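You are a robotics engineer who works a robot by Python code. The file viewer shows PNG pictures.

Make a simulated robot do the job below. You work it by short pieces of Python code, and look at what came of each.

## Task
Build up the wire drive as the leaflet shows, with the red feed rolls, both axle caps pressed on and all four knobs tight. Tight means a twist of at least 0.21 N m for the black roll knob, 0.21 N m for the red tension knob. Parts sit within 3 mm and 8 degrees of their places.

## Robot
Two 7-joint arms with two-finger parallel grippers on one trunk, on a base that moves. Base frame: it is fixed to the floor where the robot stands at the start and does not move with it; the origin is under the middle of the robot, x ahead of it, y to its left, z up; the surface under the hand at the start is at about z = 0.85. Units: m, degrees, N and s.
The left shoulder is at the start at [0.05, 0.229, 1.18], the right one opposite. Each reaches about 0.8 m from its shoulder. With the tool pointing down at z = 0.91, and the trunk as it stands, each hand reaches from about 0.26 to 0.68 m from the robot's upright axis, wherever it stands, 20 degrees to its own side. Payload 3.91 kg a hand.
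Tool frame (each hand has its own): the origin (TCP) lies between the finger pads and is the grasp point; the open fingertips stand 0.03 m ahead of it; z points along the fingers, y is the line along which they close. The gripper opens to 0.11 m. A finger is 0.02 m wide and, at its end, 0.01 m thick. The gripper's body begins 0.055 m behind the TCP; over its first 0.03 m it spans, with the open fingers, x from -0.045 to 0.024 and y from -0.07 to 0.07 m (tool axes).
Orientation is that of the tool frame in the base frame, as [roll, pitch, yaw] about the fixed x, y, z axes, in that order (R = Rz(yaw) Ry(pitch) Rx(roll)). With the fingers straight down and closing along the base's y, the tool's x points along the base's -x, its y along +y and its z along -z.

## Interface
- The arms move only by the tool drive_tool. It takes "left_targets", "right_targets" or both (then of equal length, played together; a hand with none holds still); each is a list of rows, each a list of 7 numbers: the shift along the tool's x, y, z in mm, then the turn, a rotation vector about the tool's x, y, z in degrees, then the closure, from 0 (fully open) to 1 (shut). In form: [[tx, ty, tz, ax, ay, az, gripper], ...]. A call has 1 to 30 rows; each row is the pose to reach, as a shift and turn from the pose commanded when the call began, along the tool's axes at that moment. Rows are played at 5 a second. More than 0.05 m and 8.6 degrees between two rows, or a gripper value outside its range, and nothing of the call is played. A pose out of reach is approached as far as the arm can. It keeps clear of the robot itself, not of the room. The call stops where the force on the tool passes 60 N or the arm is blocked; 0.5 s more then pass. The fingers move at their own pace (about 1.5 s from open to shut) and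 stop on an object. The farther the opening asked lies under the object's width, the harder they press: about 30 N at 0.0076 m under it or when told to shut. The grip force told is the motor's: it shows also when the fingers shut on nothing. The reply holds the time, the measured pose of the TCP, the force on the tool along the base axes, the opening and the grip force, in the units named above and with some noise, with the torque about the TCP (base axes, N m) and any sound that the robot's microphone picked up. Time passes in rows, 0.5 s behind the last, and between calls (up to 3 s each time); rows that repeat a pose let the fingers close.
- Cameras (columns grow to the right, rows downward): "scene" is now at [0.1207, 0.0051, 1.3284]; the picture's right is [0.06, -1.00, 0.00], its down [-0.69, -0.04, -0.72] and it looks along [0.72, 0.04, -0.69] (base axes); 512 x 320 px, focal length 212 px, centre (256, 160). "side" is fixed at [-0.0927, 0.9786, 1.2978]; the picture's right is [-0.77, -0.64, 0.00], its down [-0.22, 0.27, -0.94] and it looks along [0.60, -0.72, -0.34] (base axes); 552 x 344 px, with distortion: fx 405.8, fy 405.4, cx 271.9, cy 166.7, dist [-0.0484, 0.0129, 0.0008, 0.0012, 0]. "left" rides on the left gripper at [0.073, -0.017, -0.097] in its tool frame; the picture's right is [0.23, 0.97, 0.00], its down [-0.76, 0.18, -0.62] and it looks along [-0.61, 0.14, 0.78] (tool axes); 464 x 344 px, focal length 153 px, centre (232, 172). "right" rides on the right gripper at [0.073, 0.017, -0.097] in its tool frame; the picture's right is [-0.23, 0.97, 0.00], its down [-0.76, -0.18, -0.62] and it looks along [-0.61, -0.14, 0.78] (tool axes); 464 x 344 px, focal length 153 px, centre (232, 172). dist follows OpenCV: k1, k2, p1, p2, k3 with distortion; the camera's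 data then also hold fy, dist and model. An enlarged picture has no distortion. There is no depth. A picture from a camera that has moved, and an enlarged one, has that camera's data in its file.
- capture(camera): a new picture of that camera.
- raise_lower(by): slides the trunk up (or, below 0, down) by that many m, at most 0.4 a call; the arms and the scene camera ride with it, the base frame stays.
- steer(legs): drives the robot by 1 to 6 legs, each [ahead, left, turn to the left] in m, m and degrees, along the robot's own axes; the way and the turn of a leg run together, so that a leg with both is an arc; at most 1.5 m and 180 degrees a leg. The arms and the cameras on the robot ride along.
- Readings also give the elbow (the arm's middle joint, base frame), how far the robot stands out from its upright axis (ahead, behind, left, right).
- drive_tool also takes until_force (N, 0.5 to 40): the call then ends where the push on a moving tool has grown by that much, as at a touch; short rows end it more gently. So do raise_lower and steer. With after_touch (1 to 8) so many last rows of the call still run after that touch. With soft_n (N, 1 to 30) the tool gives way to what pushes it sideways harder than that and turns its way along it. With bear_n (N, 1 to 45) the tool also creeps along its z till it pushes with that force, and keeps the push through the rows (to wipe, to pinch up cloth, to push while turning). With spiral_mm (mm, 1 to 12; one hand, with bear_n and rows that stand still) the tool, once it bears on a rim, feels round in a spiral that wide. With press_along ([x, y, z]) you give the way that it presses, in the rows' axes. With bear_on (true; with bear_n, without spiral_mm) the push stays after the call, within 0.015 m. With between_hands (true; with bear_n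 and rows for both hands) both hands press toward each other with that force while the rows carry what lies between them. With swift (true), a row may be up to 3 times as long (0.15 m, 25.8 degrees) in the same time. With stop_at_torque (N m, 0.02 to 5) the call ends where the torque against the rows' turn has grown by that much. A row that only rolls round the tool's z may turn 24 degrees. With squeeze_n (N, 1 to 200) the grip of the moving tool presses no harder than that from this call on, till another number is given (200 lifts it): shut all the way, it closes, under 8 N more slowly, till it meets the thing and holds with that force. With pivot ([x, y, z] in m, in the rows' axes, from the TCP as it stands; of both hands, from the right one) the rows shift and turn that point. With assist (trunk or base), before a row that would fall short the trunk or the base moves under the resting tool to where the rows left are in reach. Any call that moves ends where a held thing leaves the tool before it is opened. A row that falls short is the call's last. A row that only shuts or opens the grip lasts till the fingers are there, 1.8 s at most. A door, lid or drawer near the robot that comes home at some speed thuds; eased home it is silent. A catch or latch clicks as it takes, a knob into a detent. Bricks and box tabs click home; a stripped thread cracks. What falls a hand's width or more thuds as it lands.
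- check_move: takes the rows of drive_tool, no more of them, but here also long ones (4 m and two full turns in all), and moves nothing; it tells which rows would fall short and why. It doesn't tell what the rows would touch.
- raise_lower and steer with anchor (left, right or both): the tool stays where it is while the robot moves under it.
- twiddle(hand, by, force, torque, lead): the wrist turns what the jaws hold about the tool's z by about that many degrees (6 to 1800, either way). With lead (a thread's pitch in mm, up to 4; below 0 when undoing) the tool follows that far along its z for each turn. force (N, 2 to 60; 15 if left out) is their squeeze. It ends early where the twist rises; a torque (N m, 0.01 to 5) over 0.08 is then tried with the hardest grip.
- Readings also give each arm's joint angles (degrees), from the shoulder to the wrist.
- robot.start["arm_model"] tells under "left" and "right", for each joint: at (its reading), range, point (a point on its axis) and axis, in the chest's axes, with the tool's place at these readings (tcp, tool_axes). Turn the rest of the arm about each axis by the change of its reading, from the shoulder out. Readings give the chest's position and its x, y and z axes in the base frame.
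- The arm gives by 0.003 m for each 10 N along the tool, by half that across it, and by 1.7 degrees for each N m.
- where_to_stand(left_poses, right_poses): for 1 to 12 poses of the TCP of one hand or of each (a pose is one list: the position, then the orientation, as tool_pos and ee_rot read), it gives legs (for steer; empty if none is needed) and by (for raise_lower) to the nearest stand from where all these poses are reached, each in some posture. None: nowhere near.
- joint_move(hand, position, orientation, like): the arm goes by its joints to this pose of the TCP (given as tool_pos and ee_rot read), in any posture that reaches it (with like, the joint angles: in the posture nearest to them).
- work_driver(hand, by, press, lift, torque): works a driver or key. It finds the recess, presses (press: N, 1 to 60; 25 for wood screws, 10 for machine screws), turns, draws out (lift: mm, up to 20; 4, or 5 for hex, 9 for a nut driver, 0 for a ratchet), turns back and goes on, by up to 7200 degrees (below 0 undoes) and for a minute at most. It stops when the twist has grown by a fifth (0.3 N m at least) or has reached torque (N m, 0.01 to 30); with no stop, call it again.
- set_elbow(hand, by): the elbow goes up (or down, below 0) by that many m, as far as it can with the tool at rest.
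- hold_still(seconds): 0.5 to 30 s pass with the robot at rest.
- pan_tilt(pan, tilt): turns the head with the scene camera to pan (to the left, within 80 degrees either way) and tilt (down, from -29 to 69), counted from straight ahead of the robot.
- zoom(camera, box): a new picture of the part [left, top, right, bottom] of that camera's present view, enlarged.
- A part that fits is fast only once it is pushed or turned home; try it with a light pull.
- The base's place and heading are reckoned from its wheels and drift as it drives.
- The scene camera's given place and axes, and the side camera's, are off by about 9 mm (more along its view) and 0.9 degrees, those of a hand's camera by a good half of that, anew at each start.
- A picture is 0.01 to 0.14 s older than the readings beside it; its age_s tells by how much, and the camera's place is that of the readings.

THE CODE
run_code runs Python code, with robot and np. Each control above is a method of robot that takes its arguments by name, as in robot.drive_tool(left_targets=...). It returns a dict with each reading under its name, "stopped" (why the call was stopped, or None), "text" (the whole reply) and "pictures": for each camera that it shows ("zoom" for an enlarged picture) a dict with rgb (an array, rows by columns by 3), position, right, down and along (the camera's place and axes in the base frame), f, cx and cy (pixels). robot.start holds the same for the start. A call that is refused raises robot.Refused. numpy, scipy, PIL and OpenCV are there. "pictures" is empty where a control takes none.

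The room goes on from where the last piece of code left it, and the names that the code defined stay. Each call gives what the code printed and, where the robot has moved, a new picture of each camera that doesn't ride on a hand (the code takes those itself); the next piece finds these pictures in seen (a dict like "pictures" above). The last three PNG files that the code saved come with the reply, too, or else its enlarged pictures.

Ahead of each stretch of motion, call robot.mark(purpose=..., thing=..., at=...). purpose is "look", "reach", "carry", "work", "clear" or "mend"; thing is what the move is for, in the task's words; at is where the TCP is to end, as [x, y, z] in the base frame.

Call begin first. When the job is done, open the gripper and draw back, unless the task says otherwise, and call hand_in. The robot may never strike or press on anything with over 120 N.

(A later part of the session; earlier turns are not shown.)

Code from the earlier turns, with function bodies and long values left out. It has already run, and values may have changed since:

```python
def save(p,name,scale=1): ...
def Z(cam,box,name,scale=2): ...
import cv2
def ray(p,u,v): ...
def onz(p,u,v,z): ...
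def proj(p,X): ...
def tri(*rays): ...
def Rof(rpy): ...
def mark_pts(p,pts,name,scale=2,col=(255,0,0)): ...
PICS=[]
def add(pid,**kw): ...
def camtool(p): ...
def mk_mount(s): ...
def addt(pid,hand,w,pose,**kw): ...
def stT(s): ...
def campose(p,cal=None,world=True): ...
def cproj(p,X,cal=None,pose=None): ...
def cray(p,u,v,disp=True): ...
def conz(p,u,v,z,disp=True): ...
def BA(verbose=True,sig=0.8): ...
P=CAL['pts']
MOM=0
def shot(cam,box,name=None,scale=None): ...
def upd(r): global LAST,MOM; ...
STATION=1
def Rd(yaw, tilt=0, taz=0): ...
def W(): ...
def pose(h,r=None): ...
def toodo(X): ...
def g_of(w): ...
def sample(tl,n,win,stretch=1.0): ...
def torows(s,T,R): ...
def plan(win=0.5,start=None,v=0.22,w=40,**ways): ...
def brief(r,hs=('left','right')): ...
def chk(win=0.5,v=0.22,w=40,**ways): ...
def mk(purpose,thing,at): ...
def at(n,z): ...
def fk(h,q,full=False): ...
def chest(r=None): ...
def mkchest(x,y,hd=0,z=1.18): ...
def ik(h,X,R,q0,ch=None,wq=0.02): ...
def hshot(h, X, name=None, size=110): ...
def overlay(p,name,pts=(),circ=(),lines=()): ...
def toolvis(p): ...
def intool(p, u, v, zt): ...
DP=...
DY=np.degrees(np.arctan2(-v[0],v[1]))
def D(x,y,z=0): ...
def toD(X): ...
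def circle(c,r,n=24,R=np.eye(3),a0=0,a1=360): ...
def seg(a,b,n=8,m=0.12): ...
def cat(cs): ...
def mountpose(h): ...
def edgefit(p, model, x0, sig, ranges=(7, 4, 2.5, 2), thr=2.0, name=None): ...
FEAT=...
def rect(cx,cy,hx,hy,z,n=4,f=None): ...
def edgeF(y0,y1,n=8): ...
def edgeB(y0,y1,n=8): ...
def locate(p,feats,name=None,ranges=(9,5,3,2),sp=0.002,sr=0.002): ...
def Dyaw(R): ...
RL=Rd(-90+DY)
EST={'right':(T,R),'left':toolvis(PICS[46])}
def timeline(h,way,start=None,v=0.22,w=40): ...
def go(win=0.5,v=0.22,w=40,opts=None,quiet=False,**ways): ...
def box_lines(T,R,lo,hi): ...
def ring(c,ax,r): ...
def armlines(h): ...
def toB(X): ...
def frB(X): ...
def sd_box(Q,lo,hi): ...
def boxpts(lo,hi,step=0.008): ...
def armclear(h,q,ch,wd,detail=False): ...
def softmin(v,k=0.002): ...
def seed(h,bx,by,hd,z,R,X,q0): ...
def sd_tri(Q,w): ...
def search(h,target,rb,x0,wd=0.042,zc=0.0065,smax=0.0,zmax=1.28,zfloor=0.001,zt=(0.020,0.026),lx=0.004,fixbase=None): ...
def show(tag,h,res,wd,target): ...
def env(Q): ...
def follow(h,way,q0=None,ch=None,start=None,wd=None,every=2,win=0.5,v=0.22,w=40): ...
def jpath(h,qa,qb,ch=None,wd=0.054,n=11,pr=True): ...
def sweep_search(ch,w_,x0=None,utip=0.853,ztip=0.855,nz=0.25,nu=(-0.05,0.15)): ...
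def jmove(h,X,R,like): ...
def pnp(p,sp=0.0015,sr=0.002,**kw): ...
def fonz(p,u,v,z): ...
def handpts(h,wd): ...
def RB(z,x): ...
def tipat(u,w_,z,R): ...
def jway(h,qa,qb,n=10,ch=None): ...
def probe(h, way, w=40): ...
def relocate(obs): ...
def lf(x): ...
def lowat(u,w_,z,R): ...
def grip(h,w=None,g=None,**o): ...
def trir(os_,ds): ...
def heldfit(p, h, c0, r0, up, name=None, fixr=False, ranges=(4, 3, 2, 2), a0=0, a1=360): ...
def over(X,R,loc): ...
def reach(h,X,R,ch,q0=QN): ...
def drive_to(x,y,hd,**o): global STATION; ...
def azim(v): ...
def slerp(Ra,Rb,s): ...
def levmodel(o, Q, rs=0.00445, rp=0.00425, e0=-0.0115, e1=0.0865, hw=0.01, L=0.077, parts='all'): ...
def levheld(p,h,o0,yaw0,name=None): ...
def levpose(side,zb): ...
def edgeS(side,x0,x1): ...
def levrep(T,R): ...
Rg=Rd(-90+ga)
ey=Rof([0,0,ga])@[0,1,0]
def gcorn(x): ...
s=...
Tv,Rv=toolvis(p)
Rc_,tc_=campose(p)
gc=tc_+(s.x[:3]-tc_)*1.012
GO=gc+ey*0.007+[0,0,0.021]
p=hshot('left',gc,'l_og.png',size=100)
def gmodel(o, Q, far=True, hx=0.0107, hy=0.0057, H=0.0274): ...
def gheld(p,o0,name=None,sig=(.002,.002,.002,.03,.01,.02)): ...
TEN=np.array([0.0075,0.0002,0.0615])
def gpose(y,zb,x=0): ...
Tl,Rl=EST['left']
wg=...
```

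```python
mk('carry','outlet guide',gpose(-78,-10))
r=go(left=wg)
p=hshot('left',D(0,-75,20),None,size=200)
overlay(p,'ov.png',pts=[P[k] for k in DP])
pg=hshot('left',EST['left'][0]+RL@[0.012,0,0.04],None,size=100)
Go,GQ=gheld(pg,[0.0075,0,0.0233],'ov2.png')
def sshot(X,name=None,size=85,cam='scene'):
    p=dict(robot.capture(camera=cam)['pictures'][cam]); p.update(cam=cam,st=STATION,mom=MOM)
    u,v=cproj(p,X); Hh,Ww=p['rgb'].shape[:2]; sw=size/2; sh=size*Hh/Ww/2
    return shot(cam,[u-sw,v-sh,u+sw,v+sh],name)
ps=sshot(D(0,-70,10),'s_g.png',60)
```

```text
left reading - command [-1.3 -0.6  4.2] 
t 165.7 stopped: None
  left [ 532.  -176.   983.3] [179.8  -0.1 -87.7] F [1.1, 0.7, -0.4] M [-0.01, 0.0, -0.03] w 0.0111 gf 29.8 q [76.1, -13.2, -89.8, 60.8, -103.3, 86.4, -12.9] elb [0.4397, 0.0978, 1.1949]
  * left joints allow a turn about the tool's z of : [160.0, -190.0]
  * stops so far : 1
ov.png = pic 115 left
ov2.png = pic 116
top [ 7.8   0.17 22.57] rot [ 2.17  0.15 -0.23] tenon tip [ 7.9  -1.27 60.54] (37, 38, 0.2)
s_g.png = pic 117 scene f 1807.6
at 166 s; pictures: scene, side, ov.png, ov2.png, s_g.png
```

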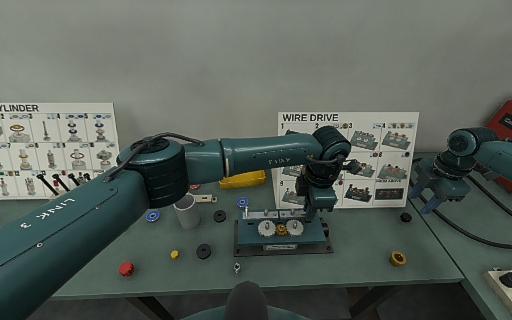

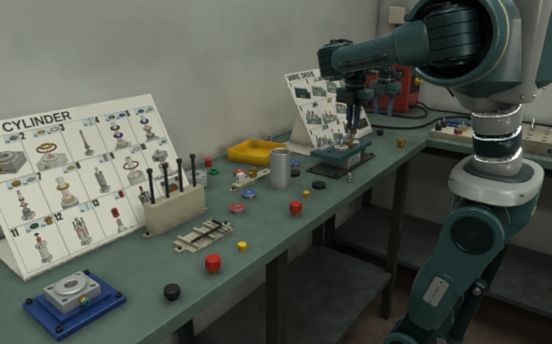

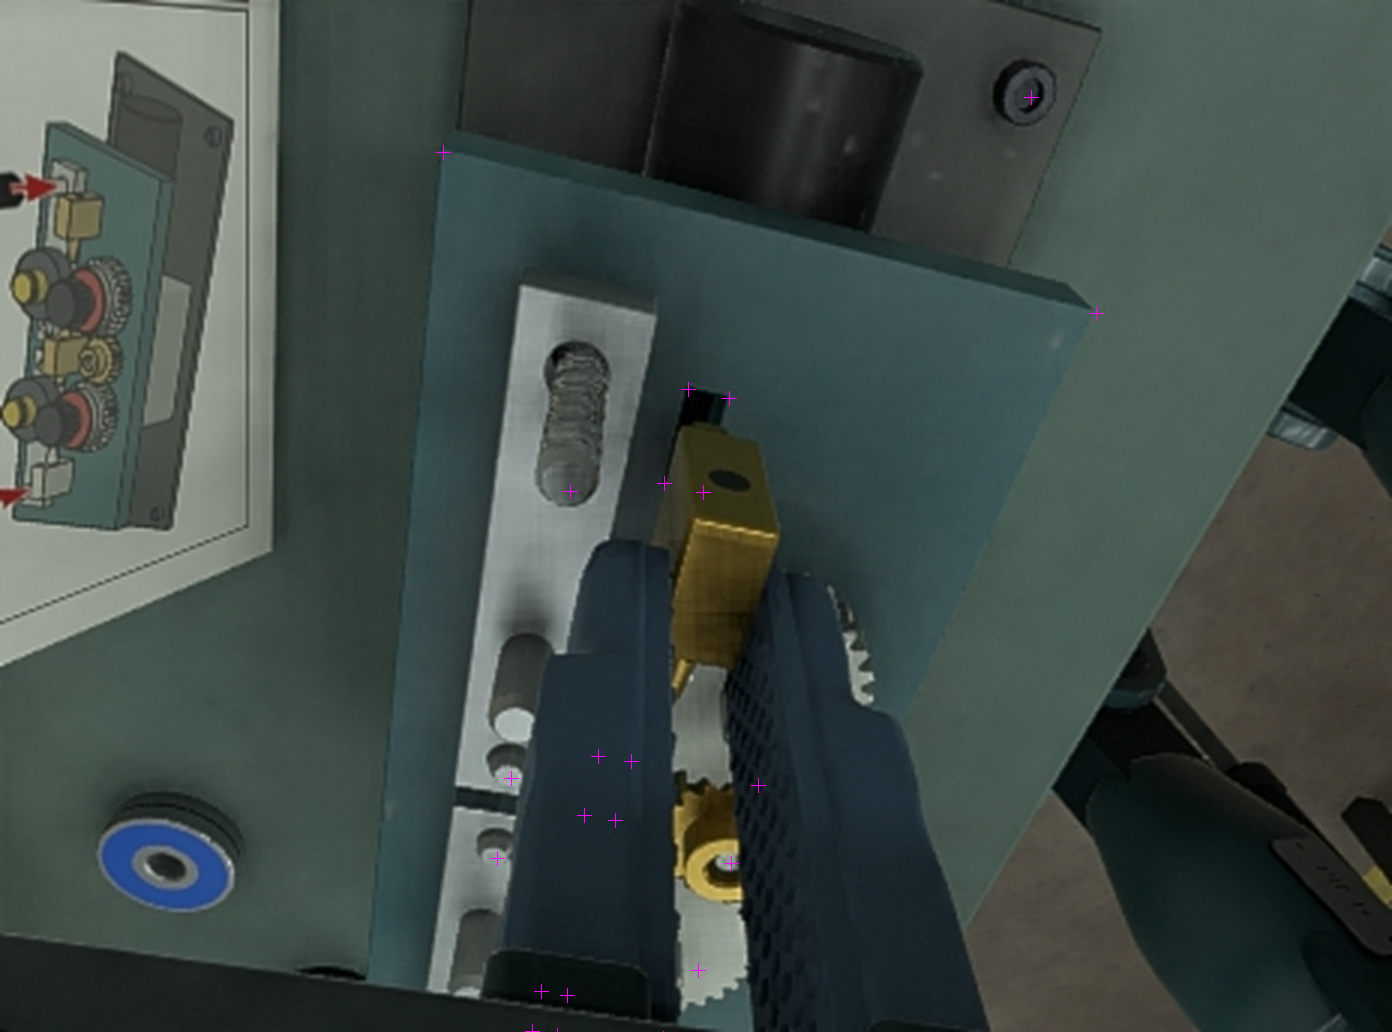

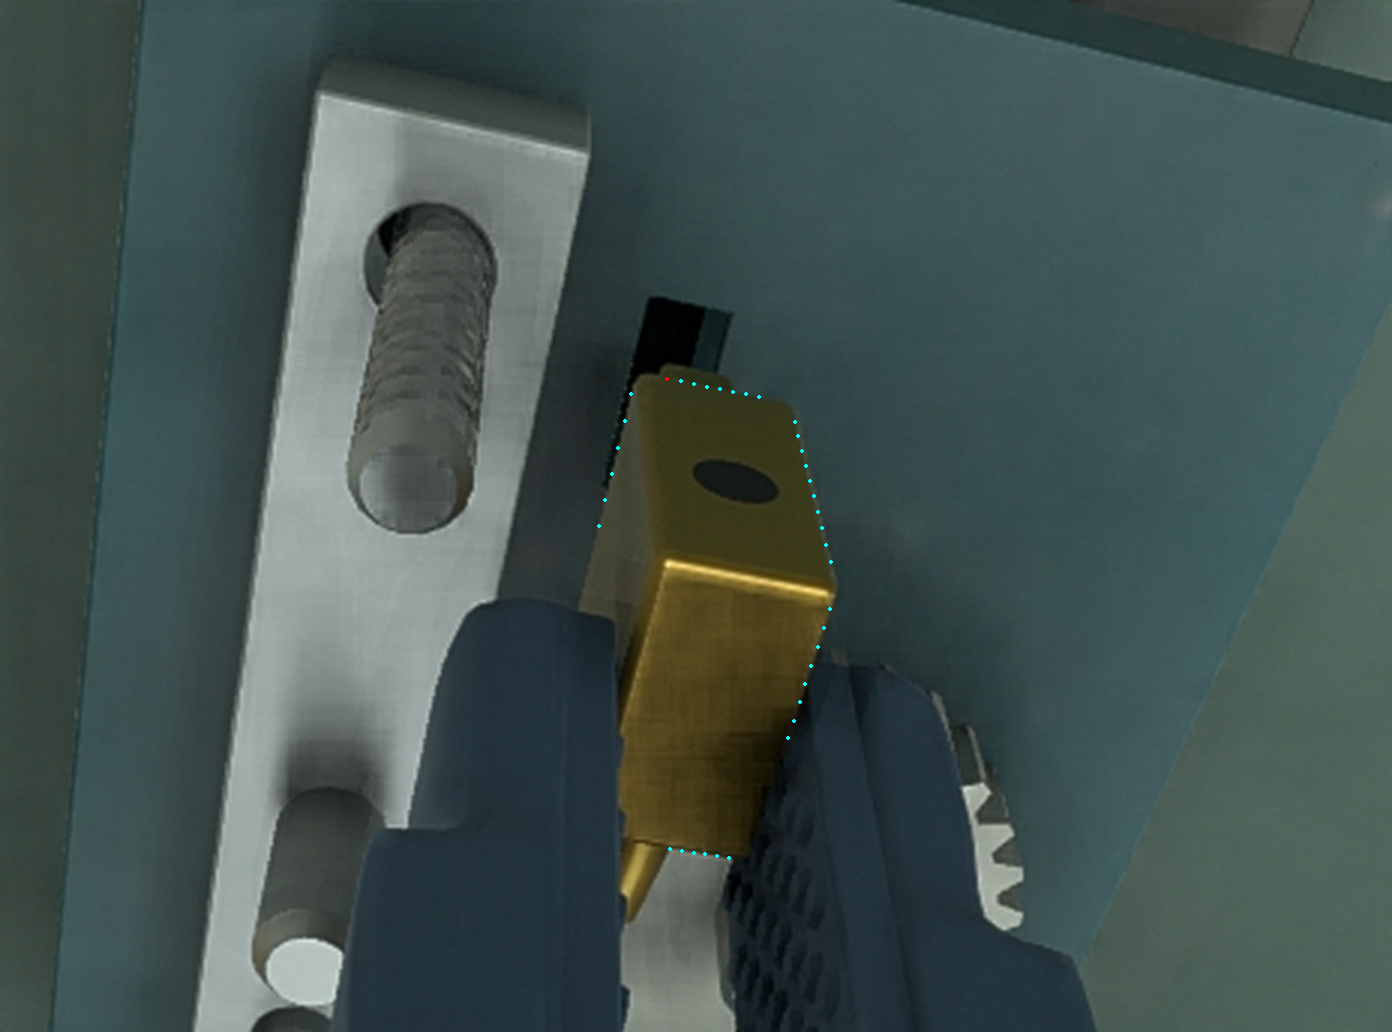

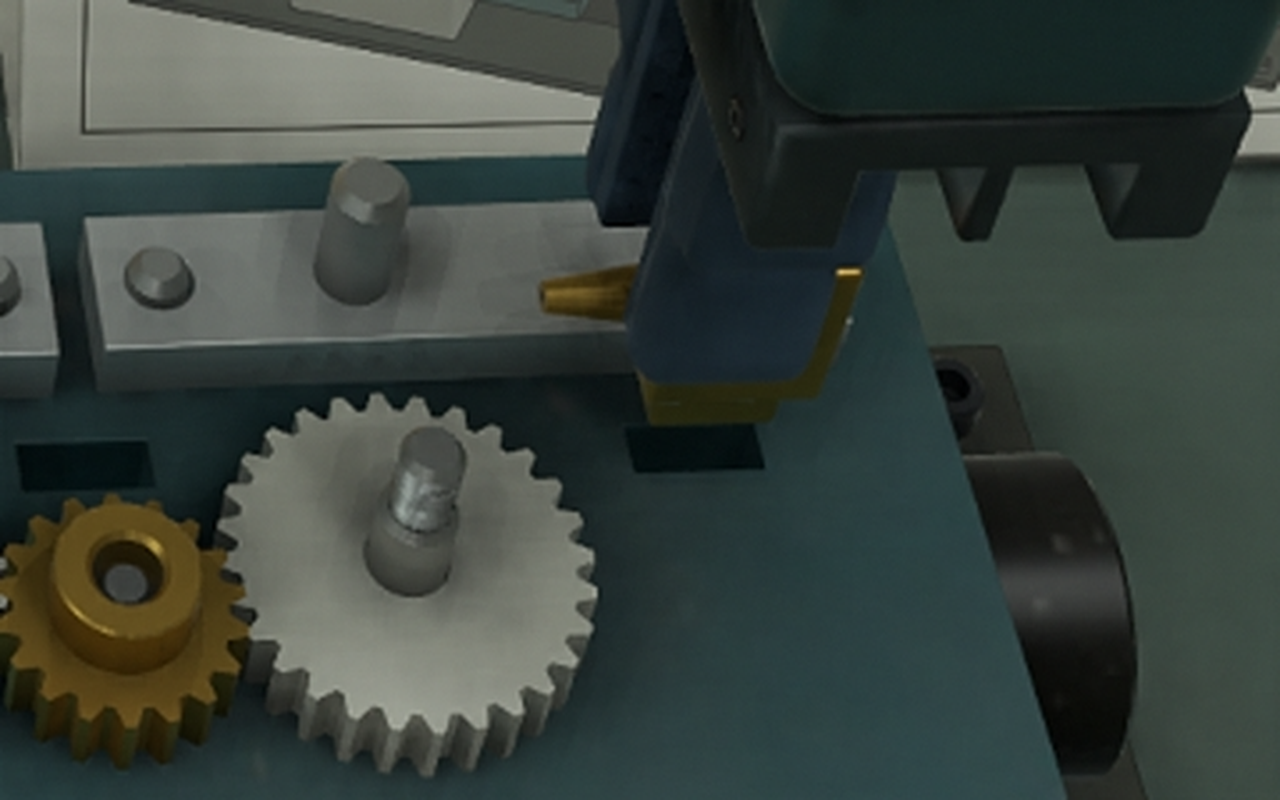

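```python
p=PICS[115]
FEAT['axL']=lambda:circle(D(20,36,28),.0034,16);FEAT['axR']=lambda:circle(D(20,-36,28),.0034,16)
def slotpart(y,sides):
    c=[D(-3.4,y-8.4,0),D(3.4,y-8.4,0),D(3.4,y+8.4,0),D(-3.4,y+8.4,0)]
    return cat([seg(c[i]+(c[(i+1)%4]-c[i])*a,c[i]+(c[(i+1)%4]-c[i])*b,4,0.1) for i,a,b in sides])
T,R=locate(p,['studR','pvL',edgeF(-108,-40),edgeB(-108,30),edgeS(-1,-52,42),slotpart(-78,[(0,.1,.9),(1,.05,.6),(3,.8,.97)])],'ov.png',ranges=(7,4,3,2))
def grep(T,R,o=None,Q=None):
    o=Go if o is None else o;Q=GQ if Q is None else Q
    t=T+R@(o+Q@[0,0,.038]);A=Rof([0,0,-DY])@R@Q
    print('tenon tip',toD(t).round(2),'lean x,y',np.degrees(-A[:2,2]).round(2),'yaw',round(azim(A[:,0])+90,2))
grep(T,R)
def usefit(p,T,R):
    Rm,tm=mountpose(p['cam']);return R@Rm,T+R@tm
ps=PICS[117]
R0,t0=campose(ps)
def psf(x): return cv2.Rodrigues(np.array(x[3:]))[0]@R0,t0+x[:3]
C=cat([FEAT[k]() for k in('shR','pvR','pin','sM')]+[slotpart(-78,[(0,.1,.9),(2,.1,.9),(3,.1,.9)])])
xs,inf=edgefit(ps,lambda x:(*C,psf(x)),np.zeros(6),[.002]*3+[.003]*3,(6,4,2,2),name='ov2.png');print(xs*1000,inf)
def projD(p,pose,X): return (cproj(p,np.array(X),pose=pose)*p['scale']).round(1)
A=R@GQ;o=T+R@Go
for L in (.036,.037,.038):
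    cs=[o+A@[a,b,L] for a,b in[(.008,-.003),(.008,.003),(-.008,.003)]]
    print(L,'hand',projD(PICS[116],usefit(p,T,R),cs[:2]).tolist(),'scene',projD(ps,psf(xs),cs[1:]).tolist())
print('body corners scene',projD(ps,psf(xs),[o+A@[.0107,.0057,.0277],o+A@[-.0107,.0057,.0277],o+A@[.0107,.0057,0.0003]]).tolist())
```

```text
ov.png = pic 115
locate: shift [-0.31  0.03  0.79] rot [-0.04 -0.    0.01] (63, 70, 0.36)
tenon tip [ -0.04 -77.91  10.8 ] lean x,y [-2.01  0.12] yaw 0.14
ov2.png = pic 117
[-0.0973  0.5074 -0.2958 -0.6005 -1.064   1.2296] (71, 76, 0.23)
0.036 hand [[657.5, 368.1], [734.3, 383.4]] scene [[781.1, 409.8], [654.7, 414.1]]
0.037 hand [[656.8, 362.7], [733.2, 378.0]] scene [[779.5, 414.0], [653.2, 418.3]]
0.038 hand [[656.0, 357.4], [732.1, 372.6]] scene [[777.9, 418.2], [651.8, 422.5]]
body corners scene [[821.5, 393.0], [650.2, 398.8], [869.4, 270.8]]
at 166 s; pictures: ov.png, ov2.png
```

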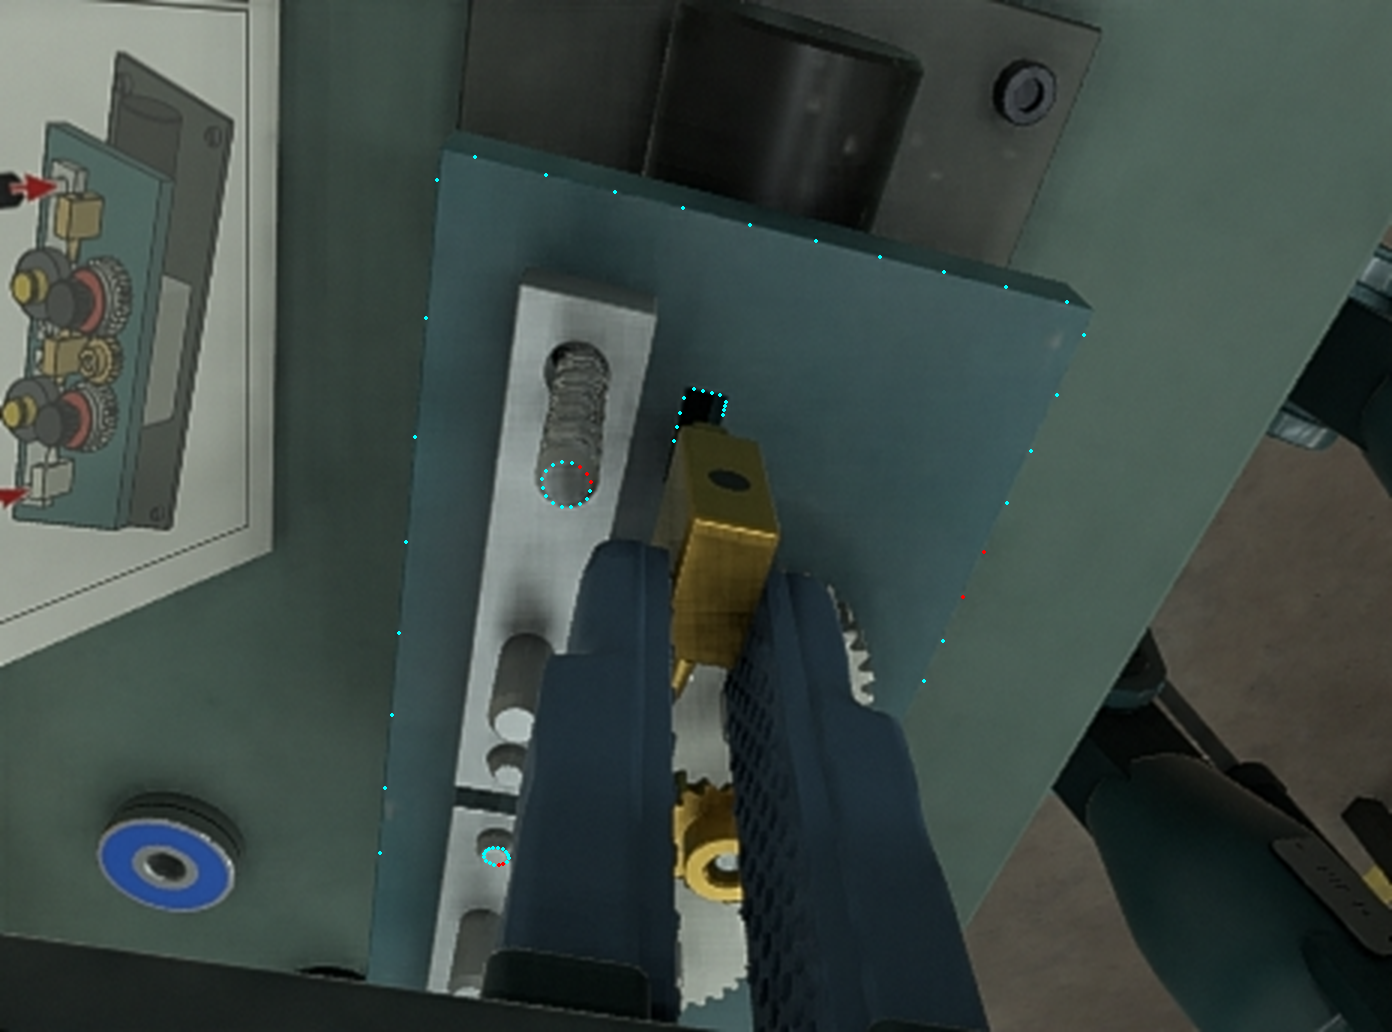

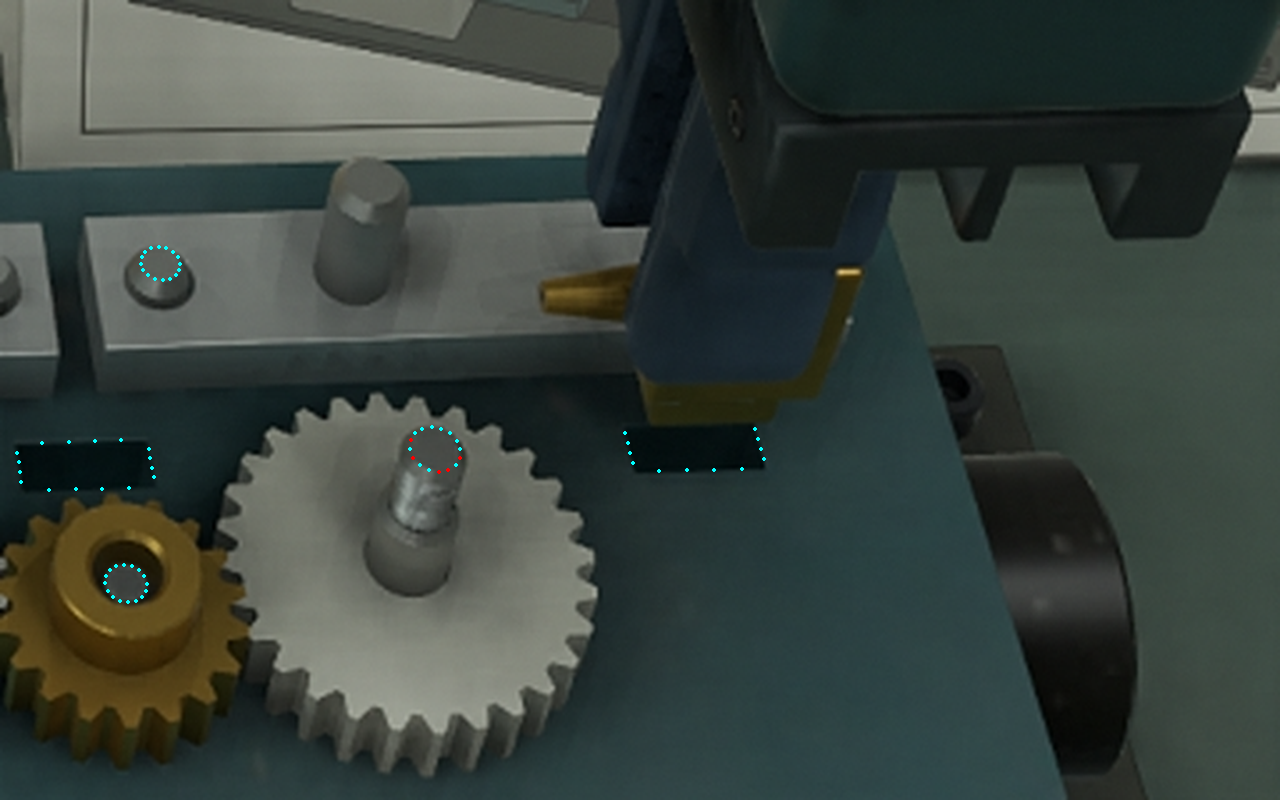

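```python
Go=np.array([0.00745,0.0002,0.0235])
def gtarget(y,zb,x=0):
    Rn=RL@GQ.T; return dict(p=D(x,y,zb)-Rn@(Go+GQ@[0,0,.037]),R=Rn)
def grep(T,R):
    t=T+R@(Go+GQ@[0,0,.037]);A=Rof([0,0,-DY])@R@GQ
    print('tenon tip',toD(t).round(2),'lean x,y',np.degrees(-A[:2,2]).round(2),'yaw',round(azim(A[:,0])+90,2))
EST['left']=(T,R)
r=go(left=[dict(**gtarget(-78,1.8),t=0.5)],win=0.3)
p=hshot('left',D(0,-75,20),None,size=200)
T,R=locate(p,['studR','pvL',edgeF(-108,-40),edgeB(-108,30),edgeS(-1,-52,42),slotpart(-78,[(0,.1,.9)])],None,ranges=(7,4,3,2)); grep(T,R)
pg=hshot('left',T+R@[0.015,0,0.058],'l_g.png',size=70)
ps=sshot(D(0,-70,10),'s_g.png',60)
```

```text
left reading - command [ 0.9 -0.9 -1.5] 
t 166.7 stopped: None
  left [ 535.6 -177.4  973.4] [178.    0.2 -87.6] F [0.7, 0.0, -0.3] M [-0.02, 0.0, 0.0] w 0.0111 gf 30.1 q [75.0, -14.1, -89.8, 57.4, -102.4, 86.2, -15.3] elb [0.4337, 0.0967, 1.1937]
  * left joints allow a turn about the tool's z of : [150.0, -190.0]
  * stops so far : 1
locate: shift [ 0.05  0.47 -0.46] rot [-0.05 -0.   -0.  ] (59, 62, 0.31)
tenon tip [  0.46 -76.99   1.02] lean x,y [-0.06 -0.1 ] yaw 0.43
l_g.png = pic 119 left f 1014.5
s_g.png = pic 120 scene f 1807.6
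at 167 s; pictures: scene, side, l_g.png, s_g.png
```

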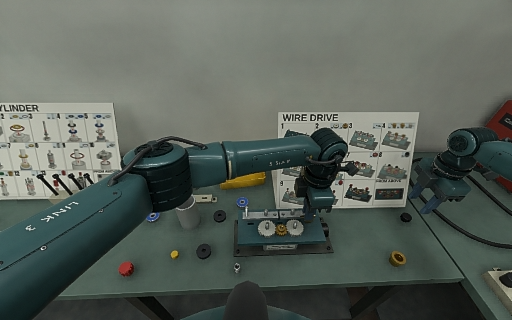

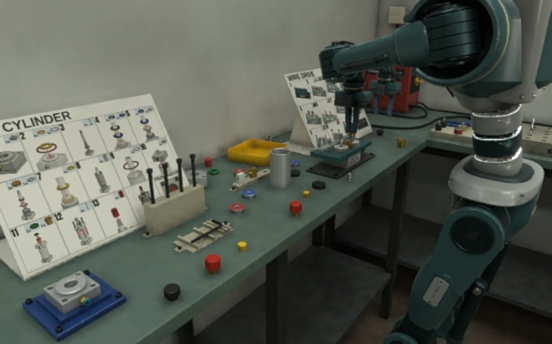

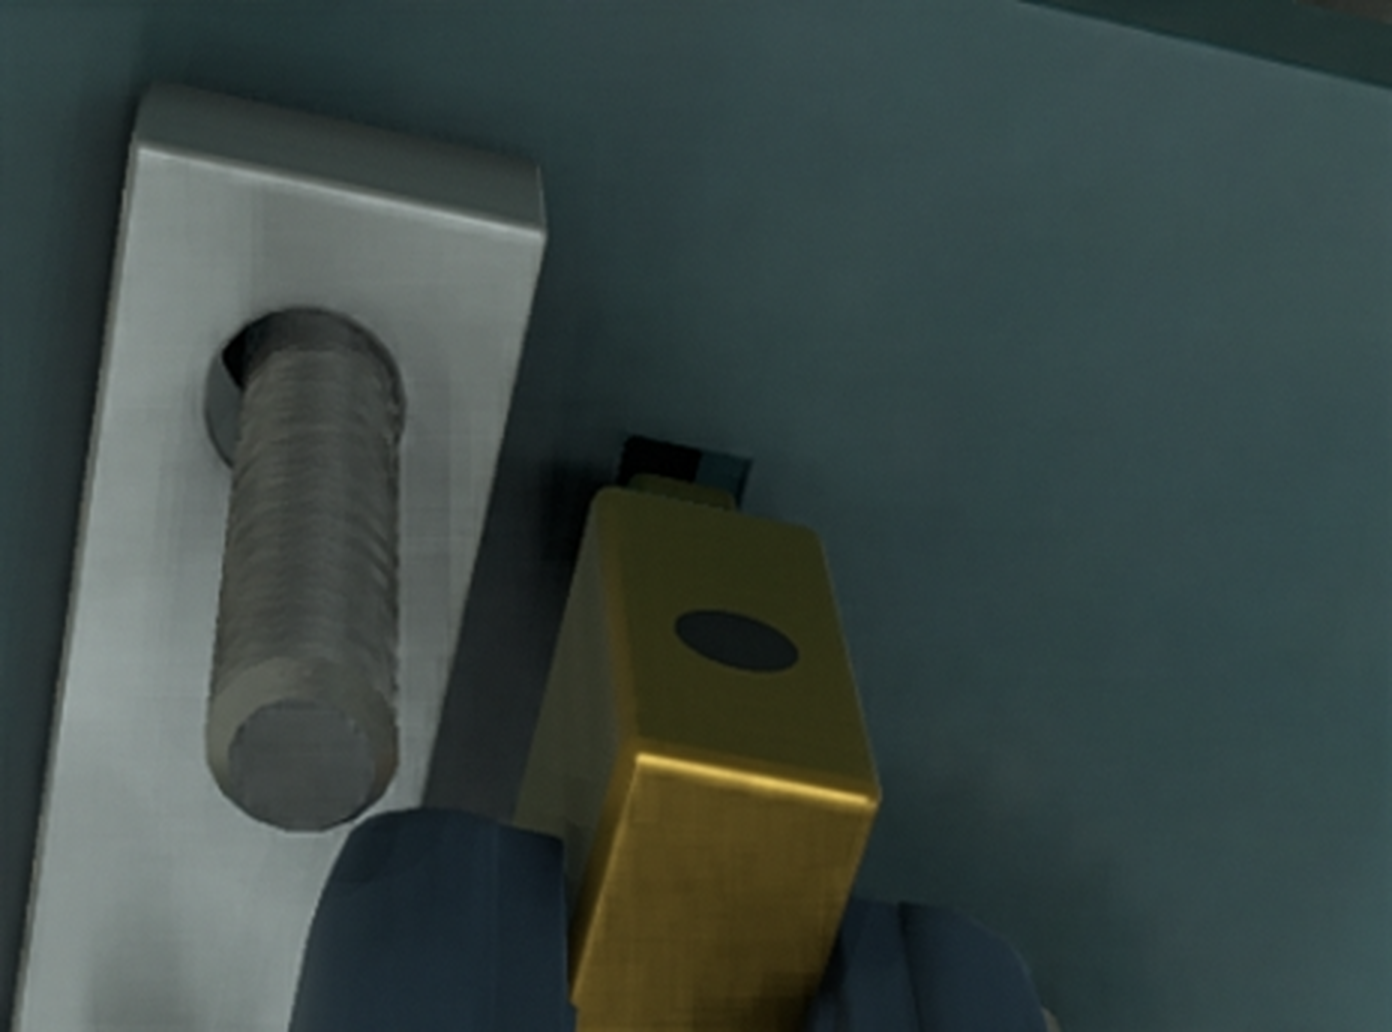

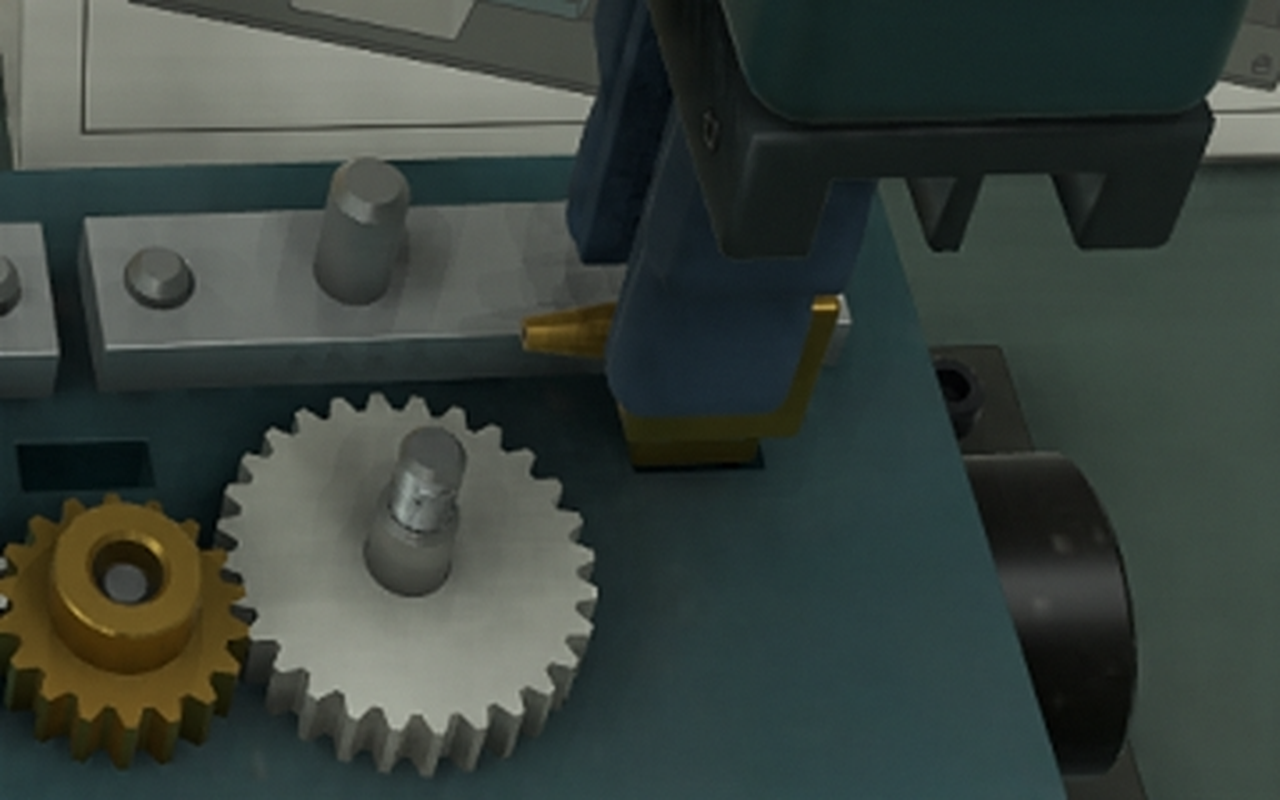

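```python
EST['left']=(T,R)
g0=gtarget(-77.9,1.0)
r=go(left=[dict(**g0,t=0.3),dict(t=0.25),dict(p=gtarget(-77.9,-11)['p'],v=0.02)],win=0.2,opts=dict(until_force=5))
p=hshot('left',D(0,-75,20),None,size=200)
T,R=locate(p,['studR','pvL',edgeF(-108,-40),edgeB(-108,30),edgeS(-1,-52,42)],None,ranges=(7,4,3,2)); grep(T,R)
pg=hshot('left',T+R@[0.012,0,0.04],None,size=100)
_=gheld(pg,Go,'l_g.png')
ps=sshot(D(0,-70,10),'s_g.png',60)
```

```text
left reading - command [ 0.3 -0.4 10.4] (took the reading)
t 168.3 stopped: stopped in row 6 (left hand): the force on the tool changed by as much as was asked; the commanded pose now lies on the row's line, as far along as the tool got
  left [ 535.  -176.8  972.5] [178.1   0.1 -88.1] F [1.2, -0.9, -0.2] M [-0.02, -0.06, 0.03] w 0.0111 gf 30.5 q [75.0, -14.2, -90.0, 57.5, -102.5, 86.0, -15.5] elb [0.4327, 0.096, 1.1931]
  * left joints allow a turn about the tool's z of : [150.0, -190.0]
  * stops so far : 1
  * stopped in row 6 (left hand) : the force on the tool changed by as much as was asked; the commanded pose now lies on the row's line, as far along as the tool got
locate: shift [ 0.76 -0.21  0.45] rot [-0.09 -0.01  0.01] (55, 58, 0.37)
tenon tip [ -0.27 -77.93   0.29] lean x,y [-0.23 -0.08] yaw -0.12
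l_g.png = pic 122
top [ 7.76  0.09 22.49] rot [ 1.44  0.25 -0.17] tenon tip [ 7.93 -0.87 60.48] (38, 38, 0.18)
s_g.png = pic 123 scene f 1807.6
at 168 s; pictures: scene, side, l_g.png, s_g.png
```

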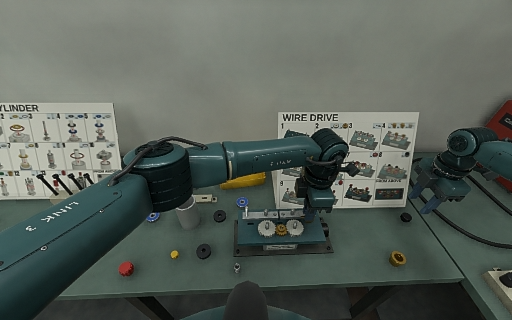

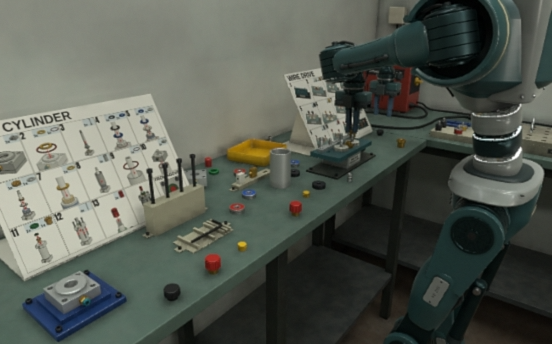

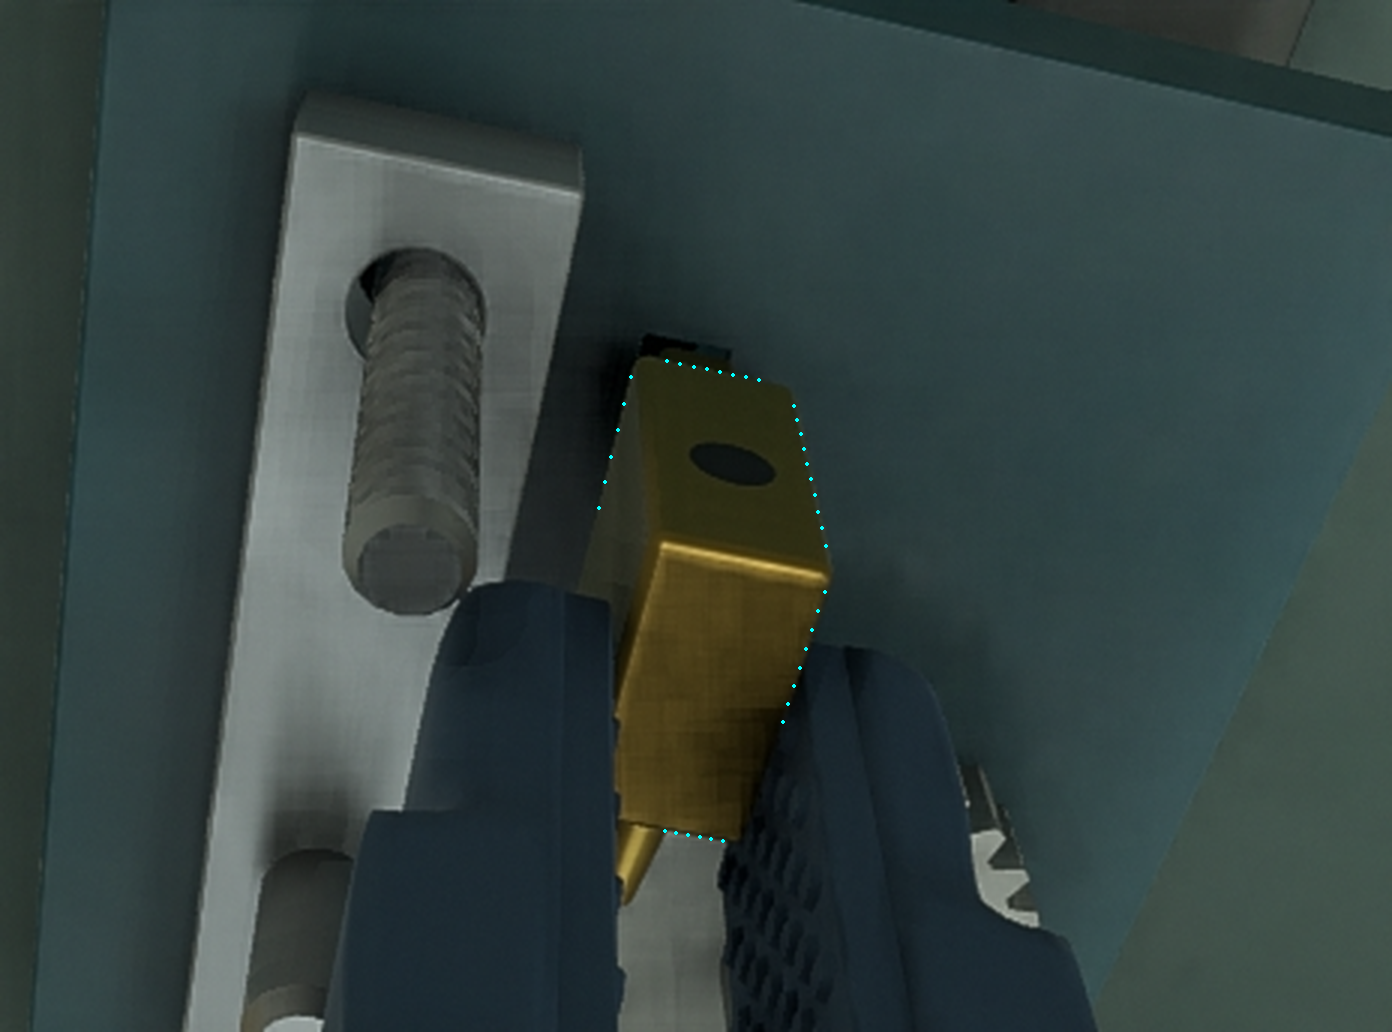

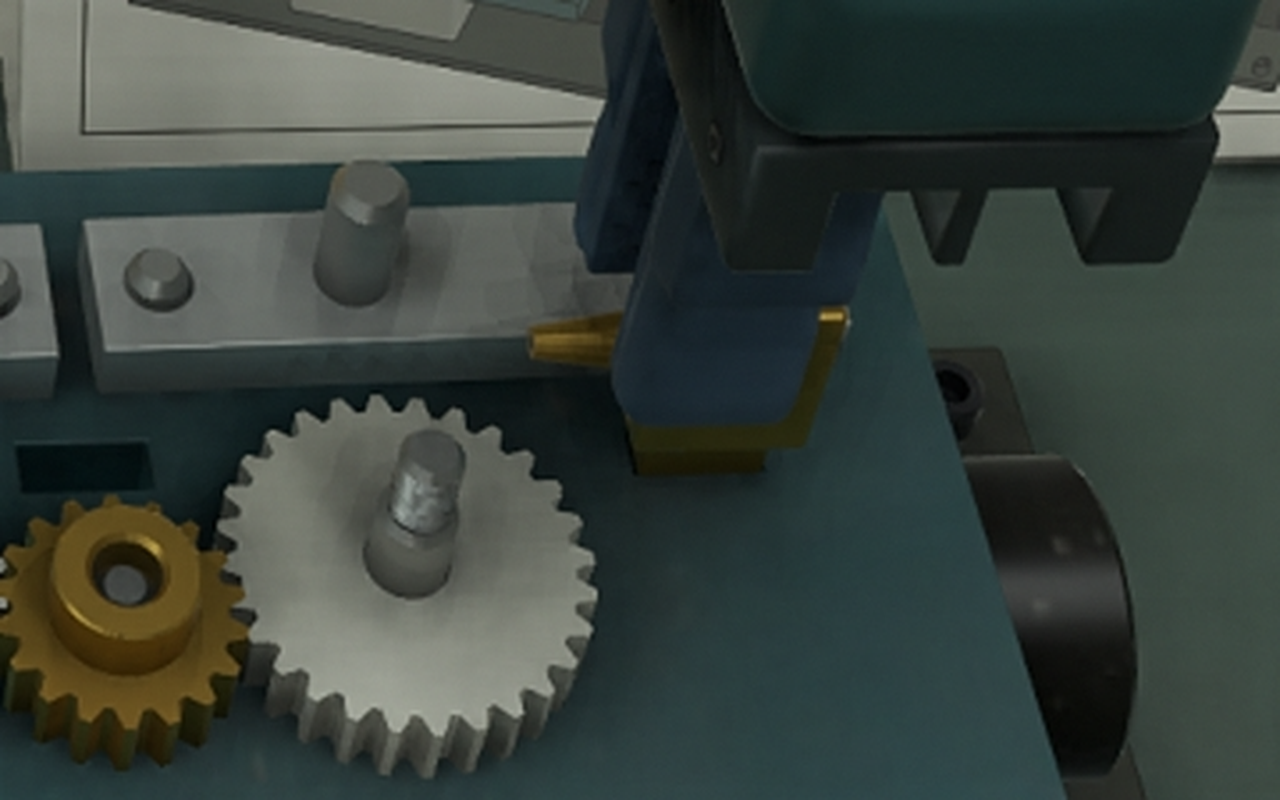

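```python
EST['left']=(T,R); ex=Rof([0,0,DY])@[1,0,0]; ey=Rof([0,0,DY])@[0,1,0]; ez=np.array([0,0,1.])
r=go(left=[dict(d=ez*0.0007+ex*0.0004,t=0.2),dict(d=ex*0.00045+ey*0.00015,t=0.2),dict(t=0.2),dict(d=-ez*0.0115,v=0.02)],win=0.2,opts=dict(until_force=5))
p=hshot('left',D(0,-75,20),None,size=200)
T,R=locate(p,['studR','pvL',edgeF(-108,-40),edgeB(-108,30),edgeS(-1,-52,42)],None,ranges=(7,4,3,2)); grep(T,R)
pg=hshot('left',T+R@[0.012,0,0.04],None,size=100)
_=gheld(pg,Go,'l_g.png')
ps=sshot(D(0,-70,10),'s_g.png',60)
```

```text
left reading - command [-1.3 -0.2 -1. ] 
t 170.0 stopped: None
  left [ 533.8 -176.5  961.6] [178.2   0.2 -88.1] F [2.0, 0.9, 3.0] M [0.03, -0.16, 0.04] w 0.0111 gf 30.1 q [74.2, -14.7, -90.7, 56.2, -103.0, 85.0, -16.2] elb [0.4322, 0.0904, 1.1895]
  * left joints allow a turn about the tool's z of : [150.0, -190.0]
  * stops so far : 1
locate: shift [-0.56  0.56  1.67] rot [-0.07  0.02  0.03] (54, 58, 0.4)
tenon tip [  0.53 -78.23  -9.2 ] lean x,y [-0.37 -0.05] yaw -0.19
l_g.png = pic 125
top [ 7.54  0.28 23.19] rot [ 1.79  0.22 -0.25] tenon tip [ 7.68 -0.91 61.17] (38, 38, 0.22)
s_g.png = pic 126 scene f 1807.6
at 170 s; pictures: scene, side, l_g.png, s_g.png
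```

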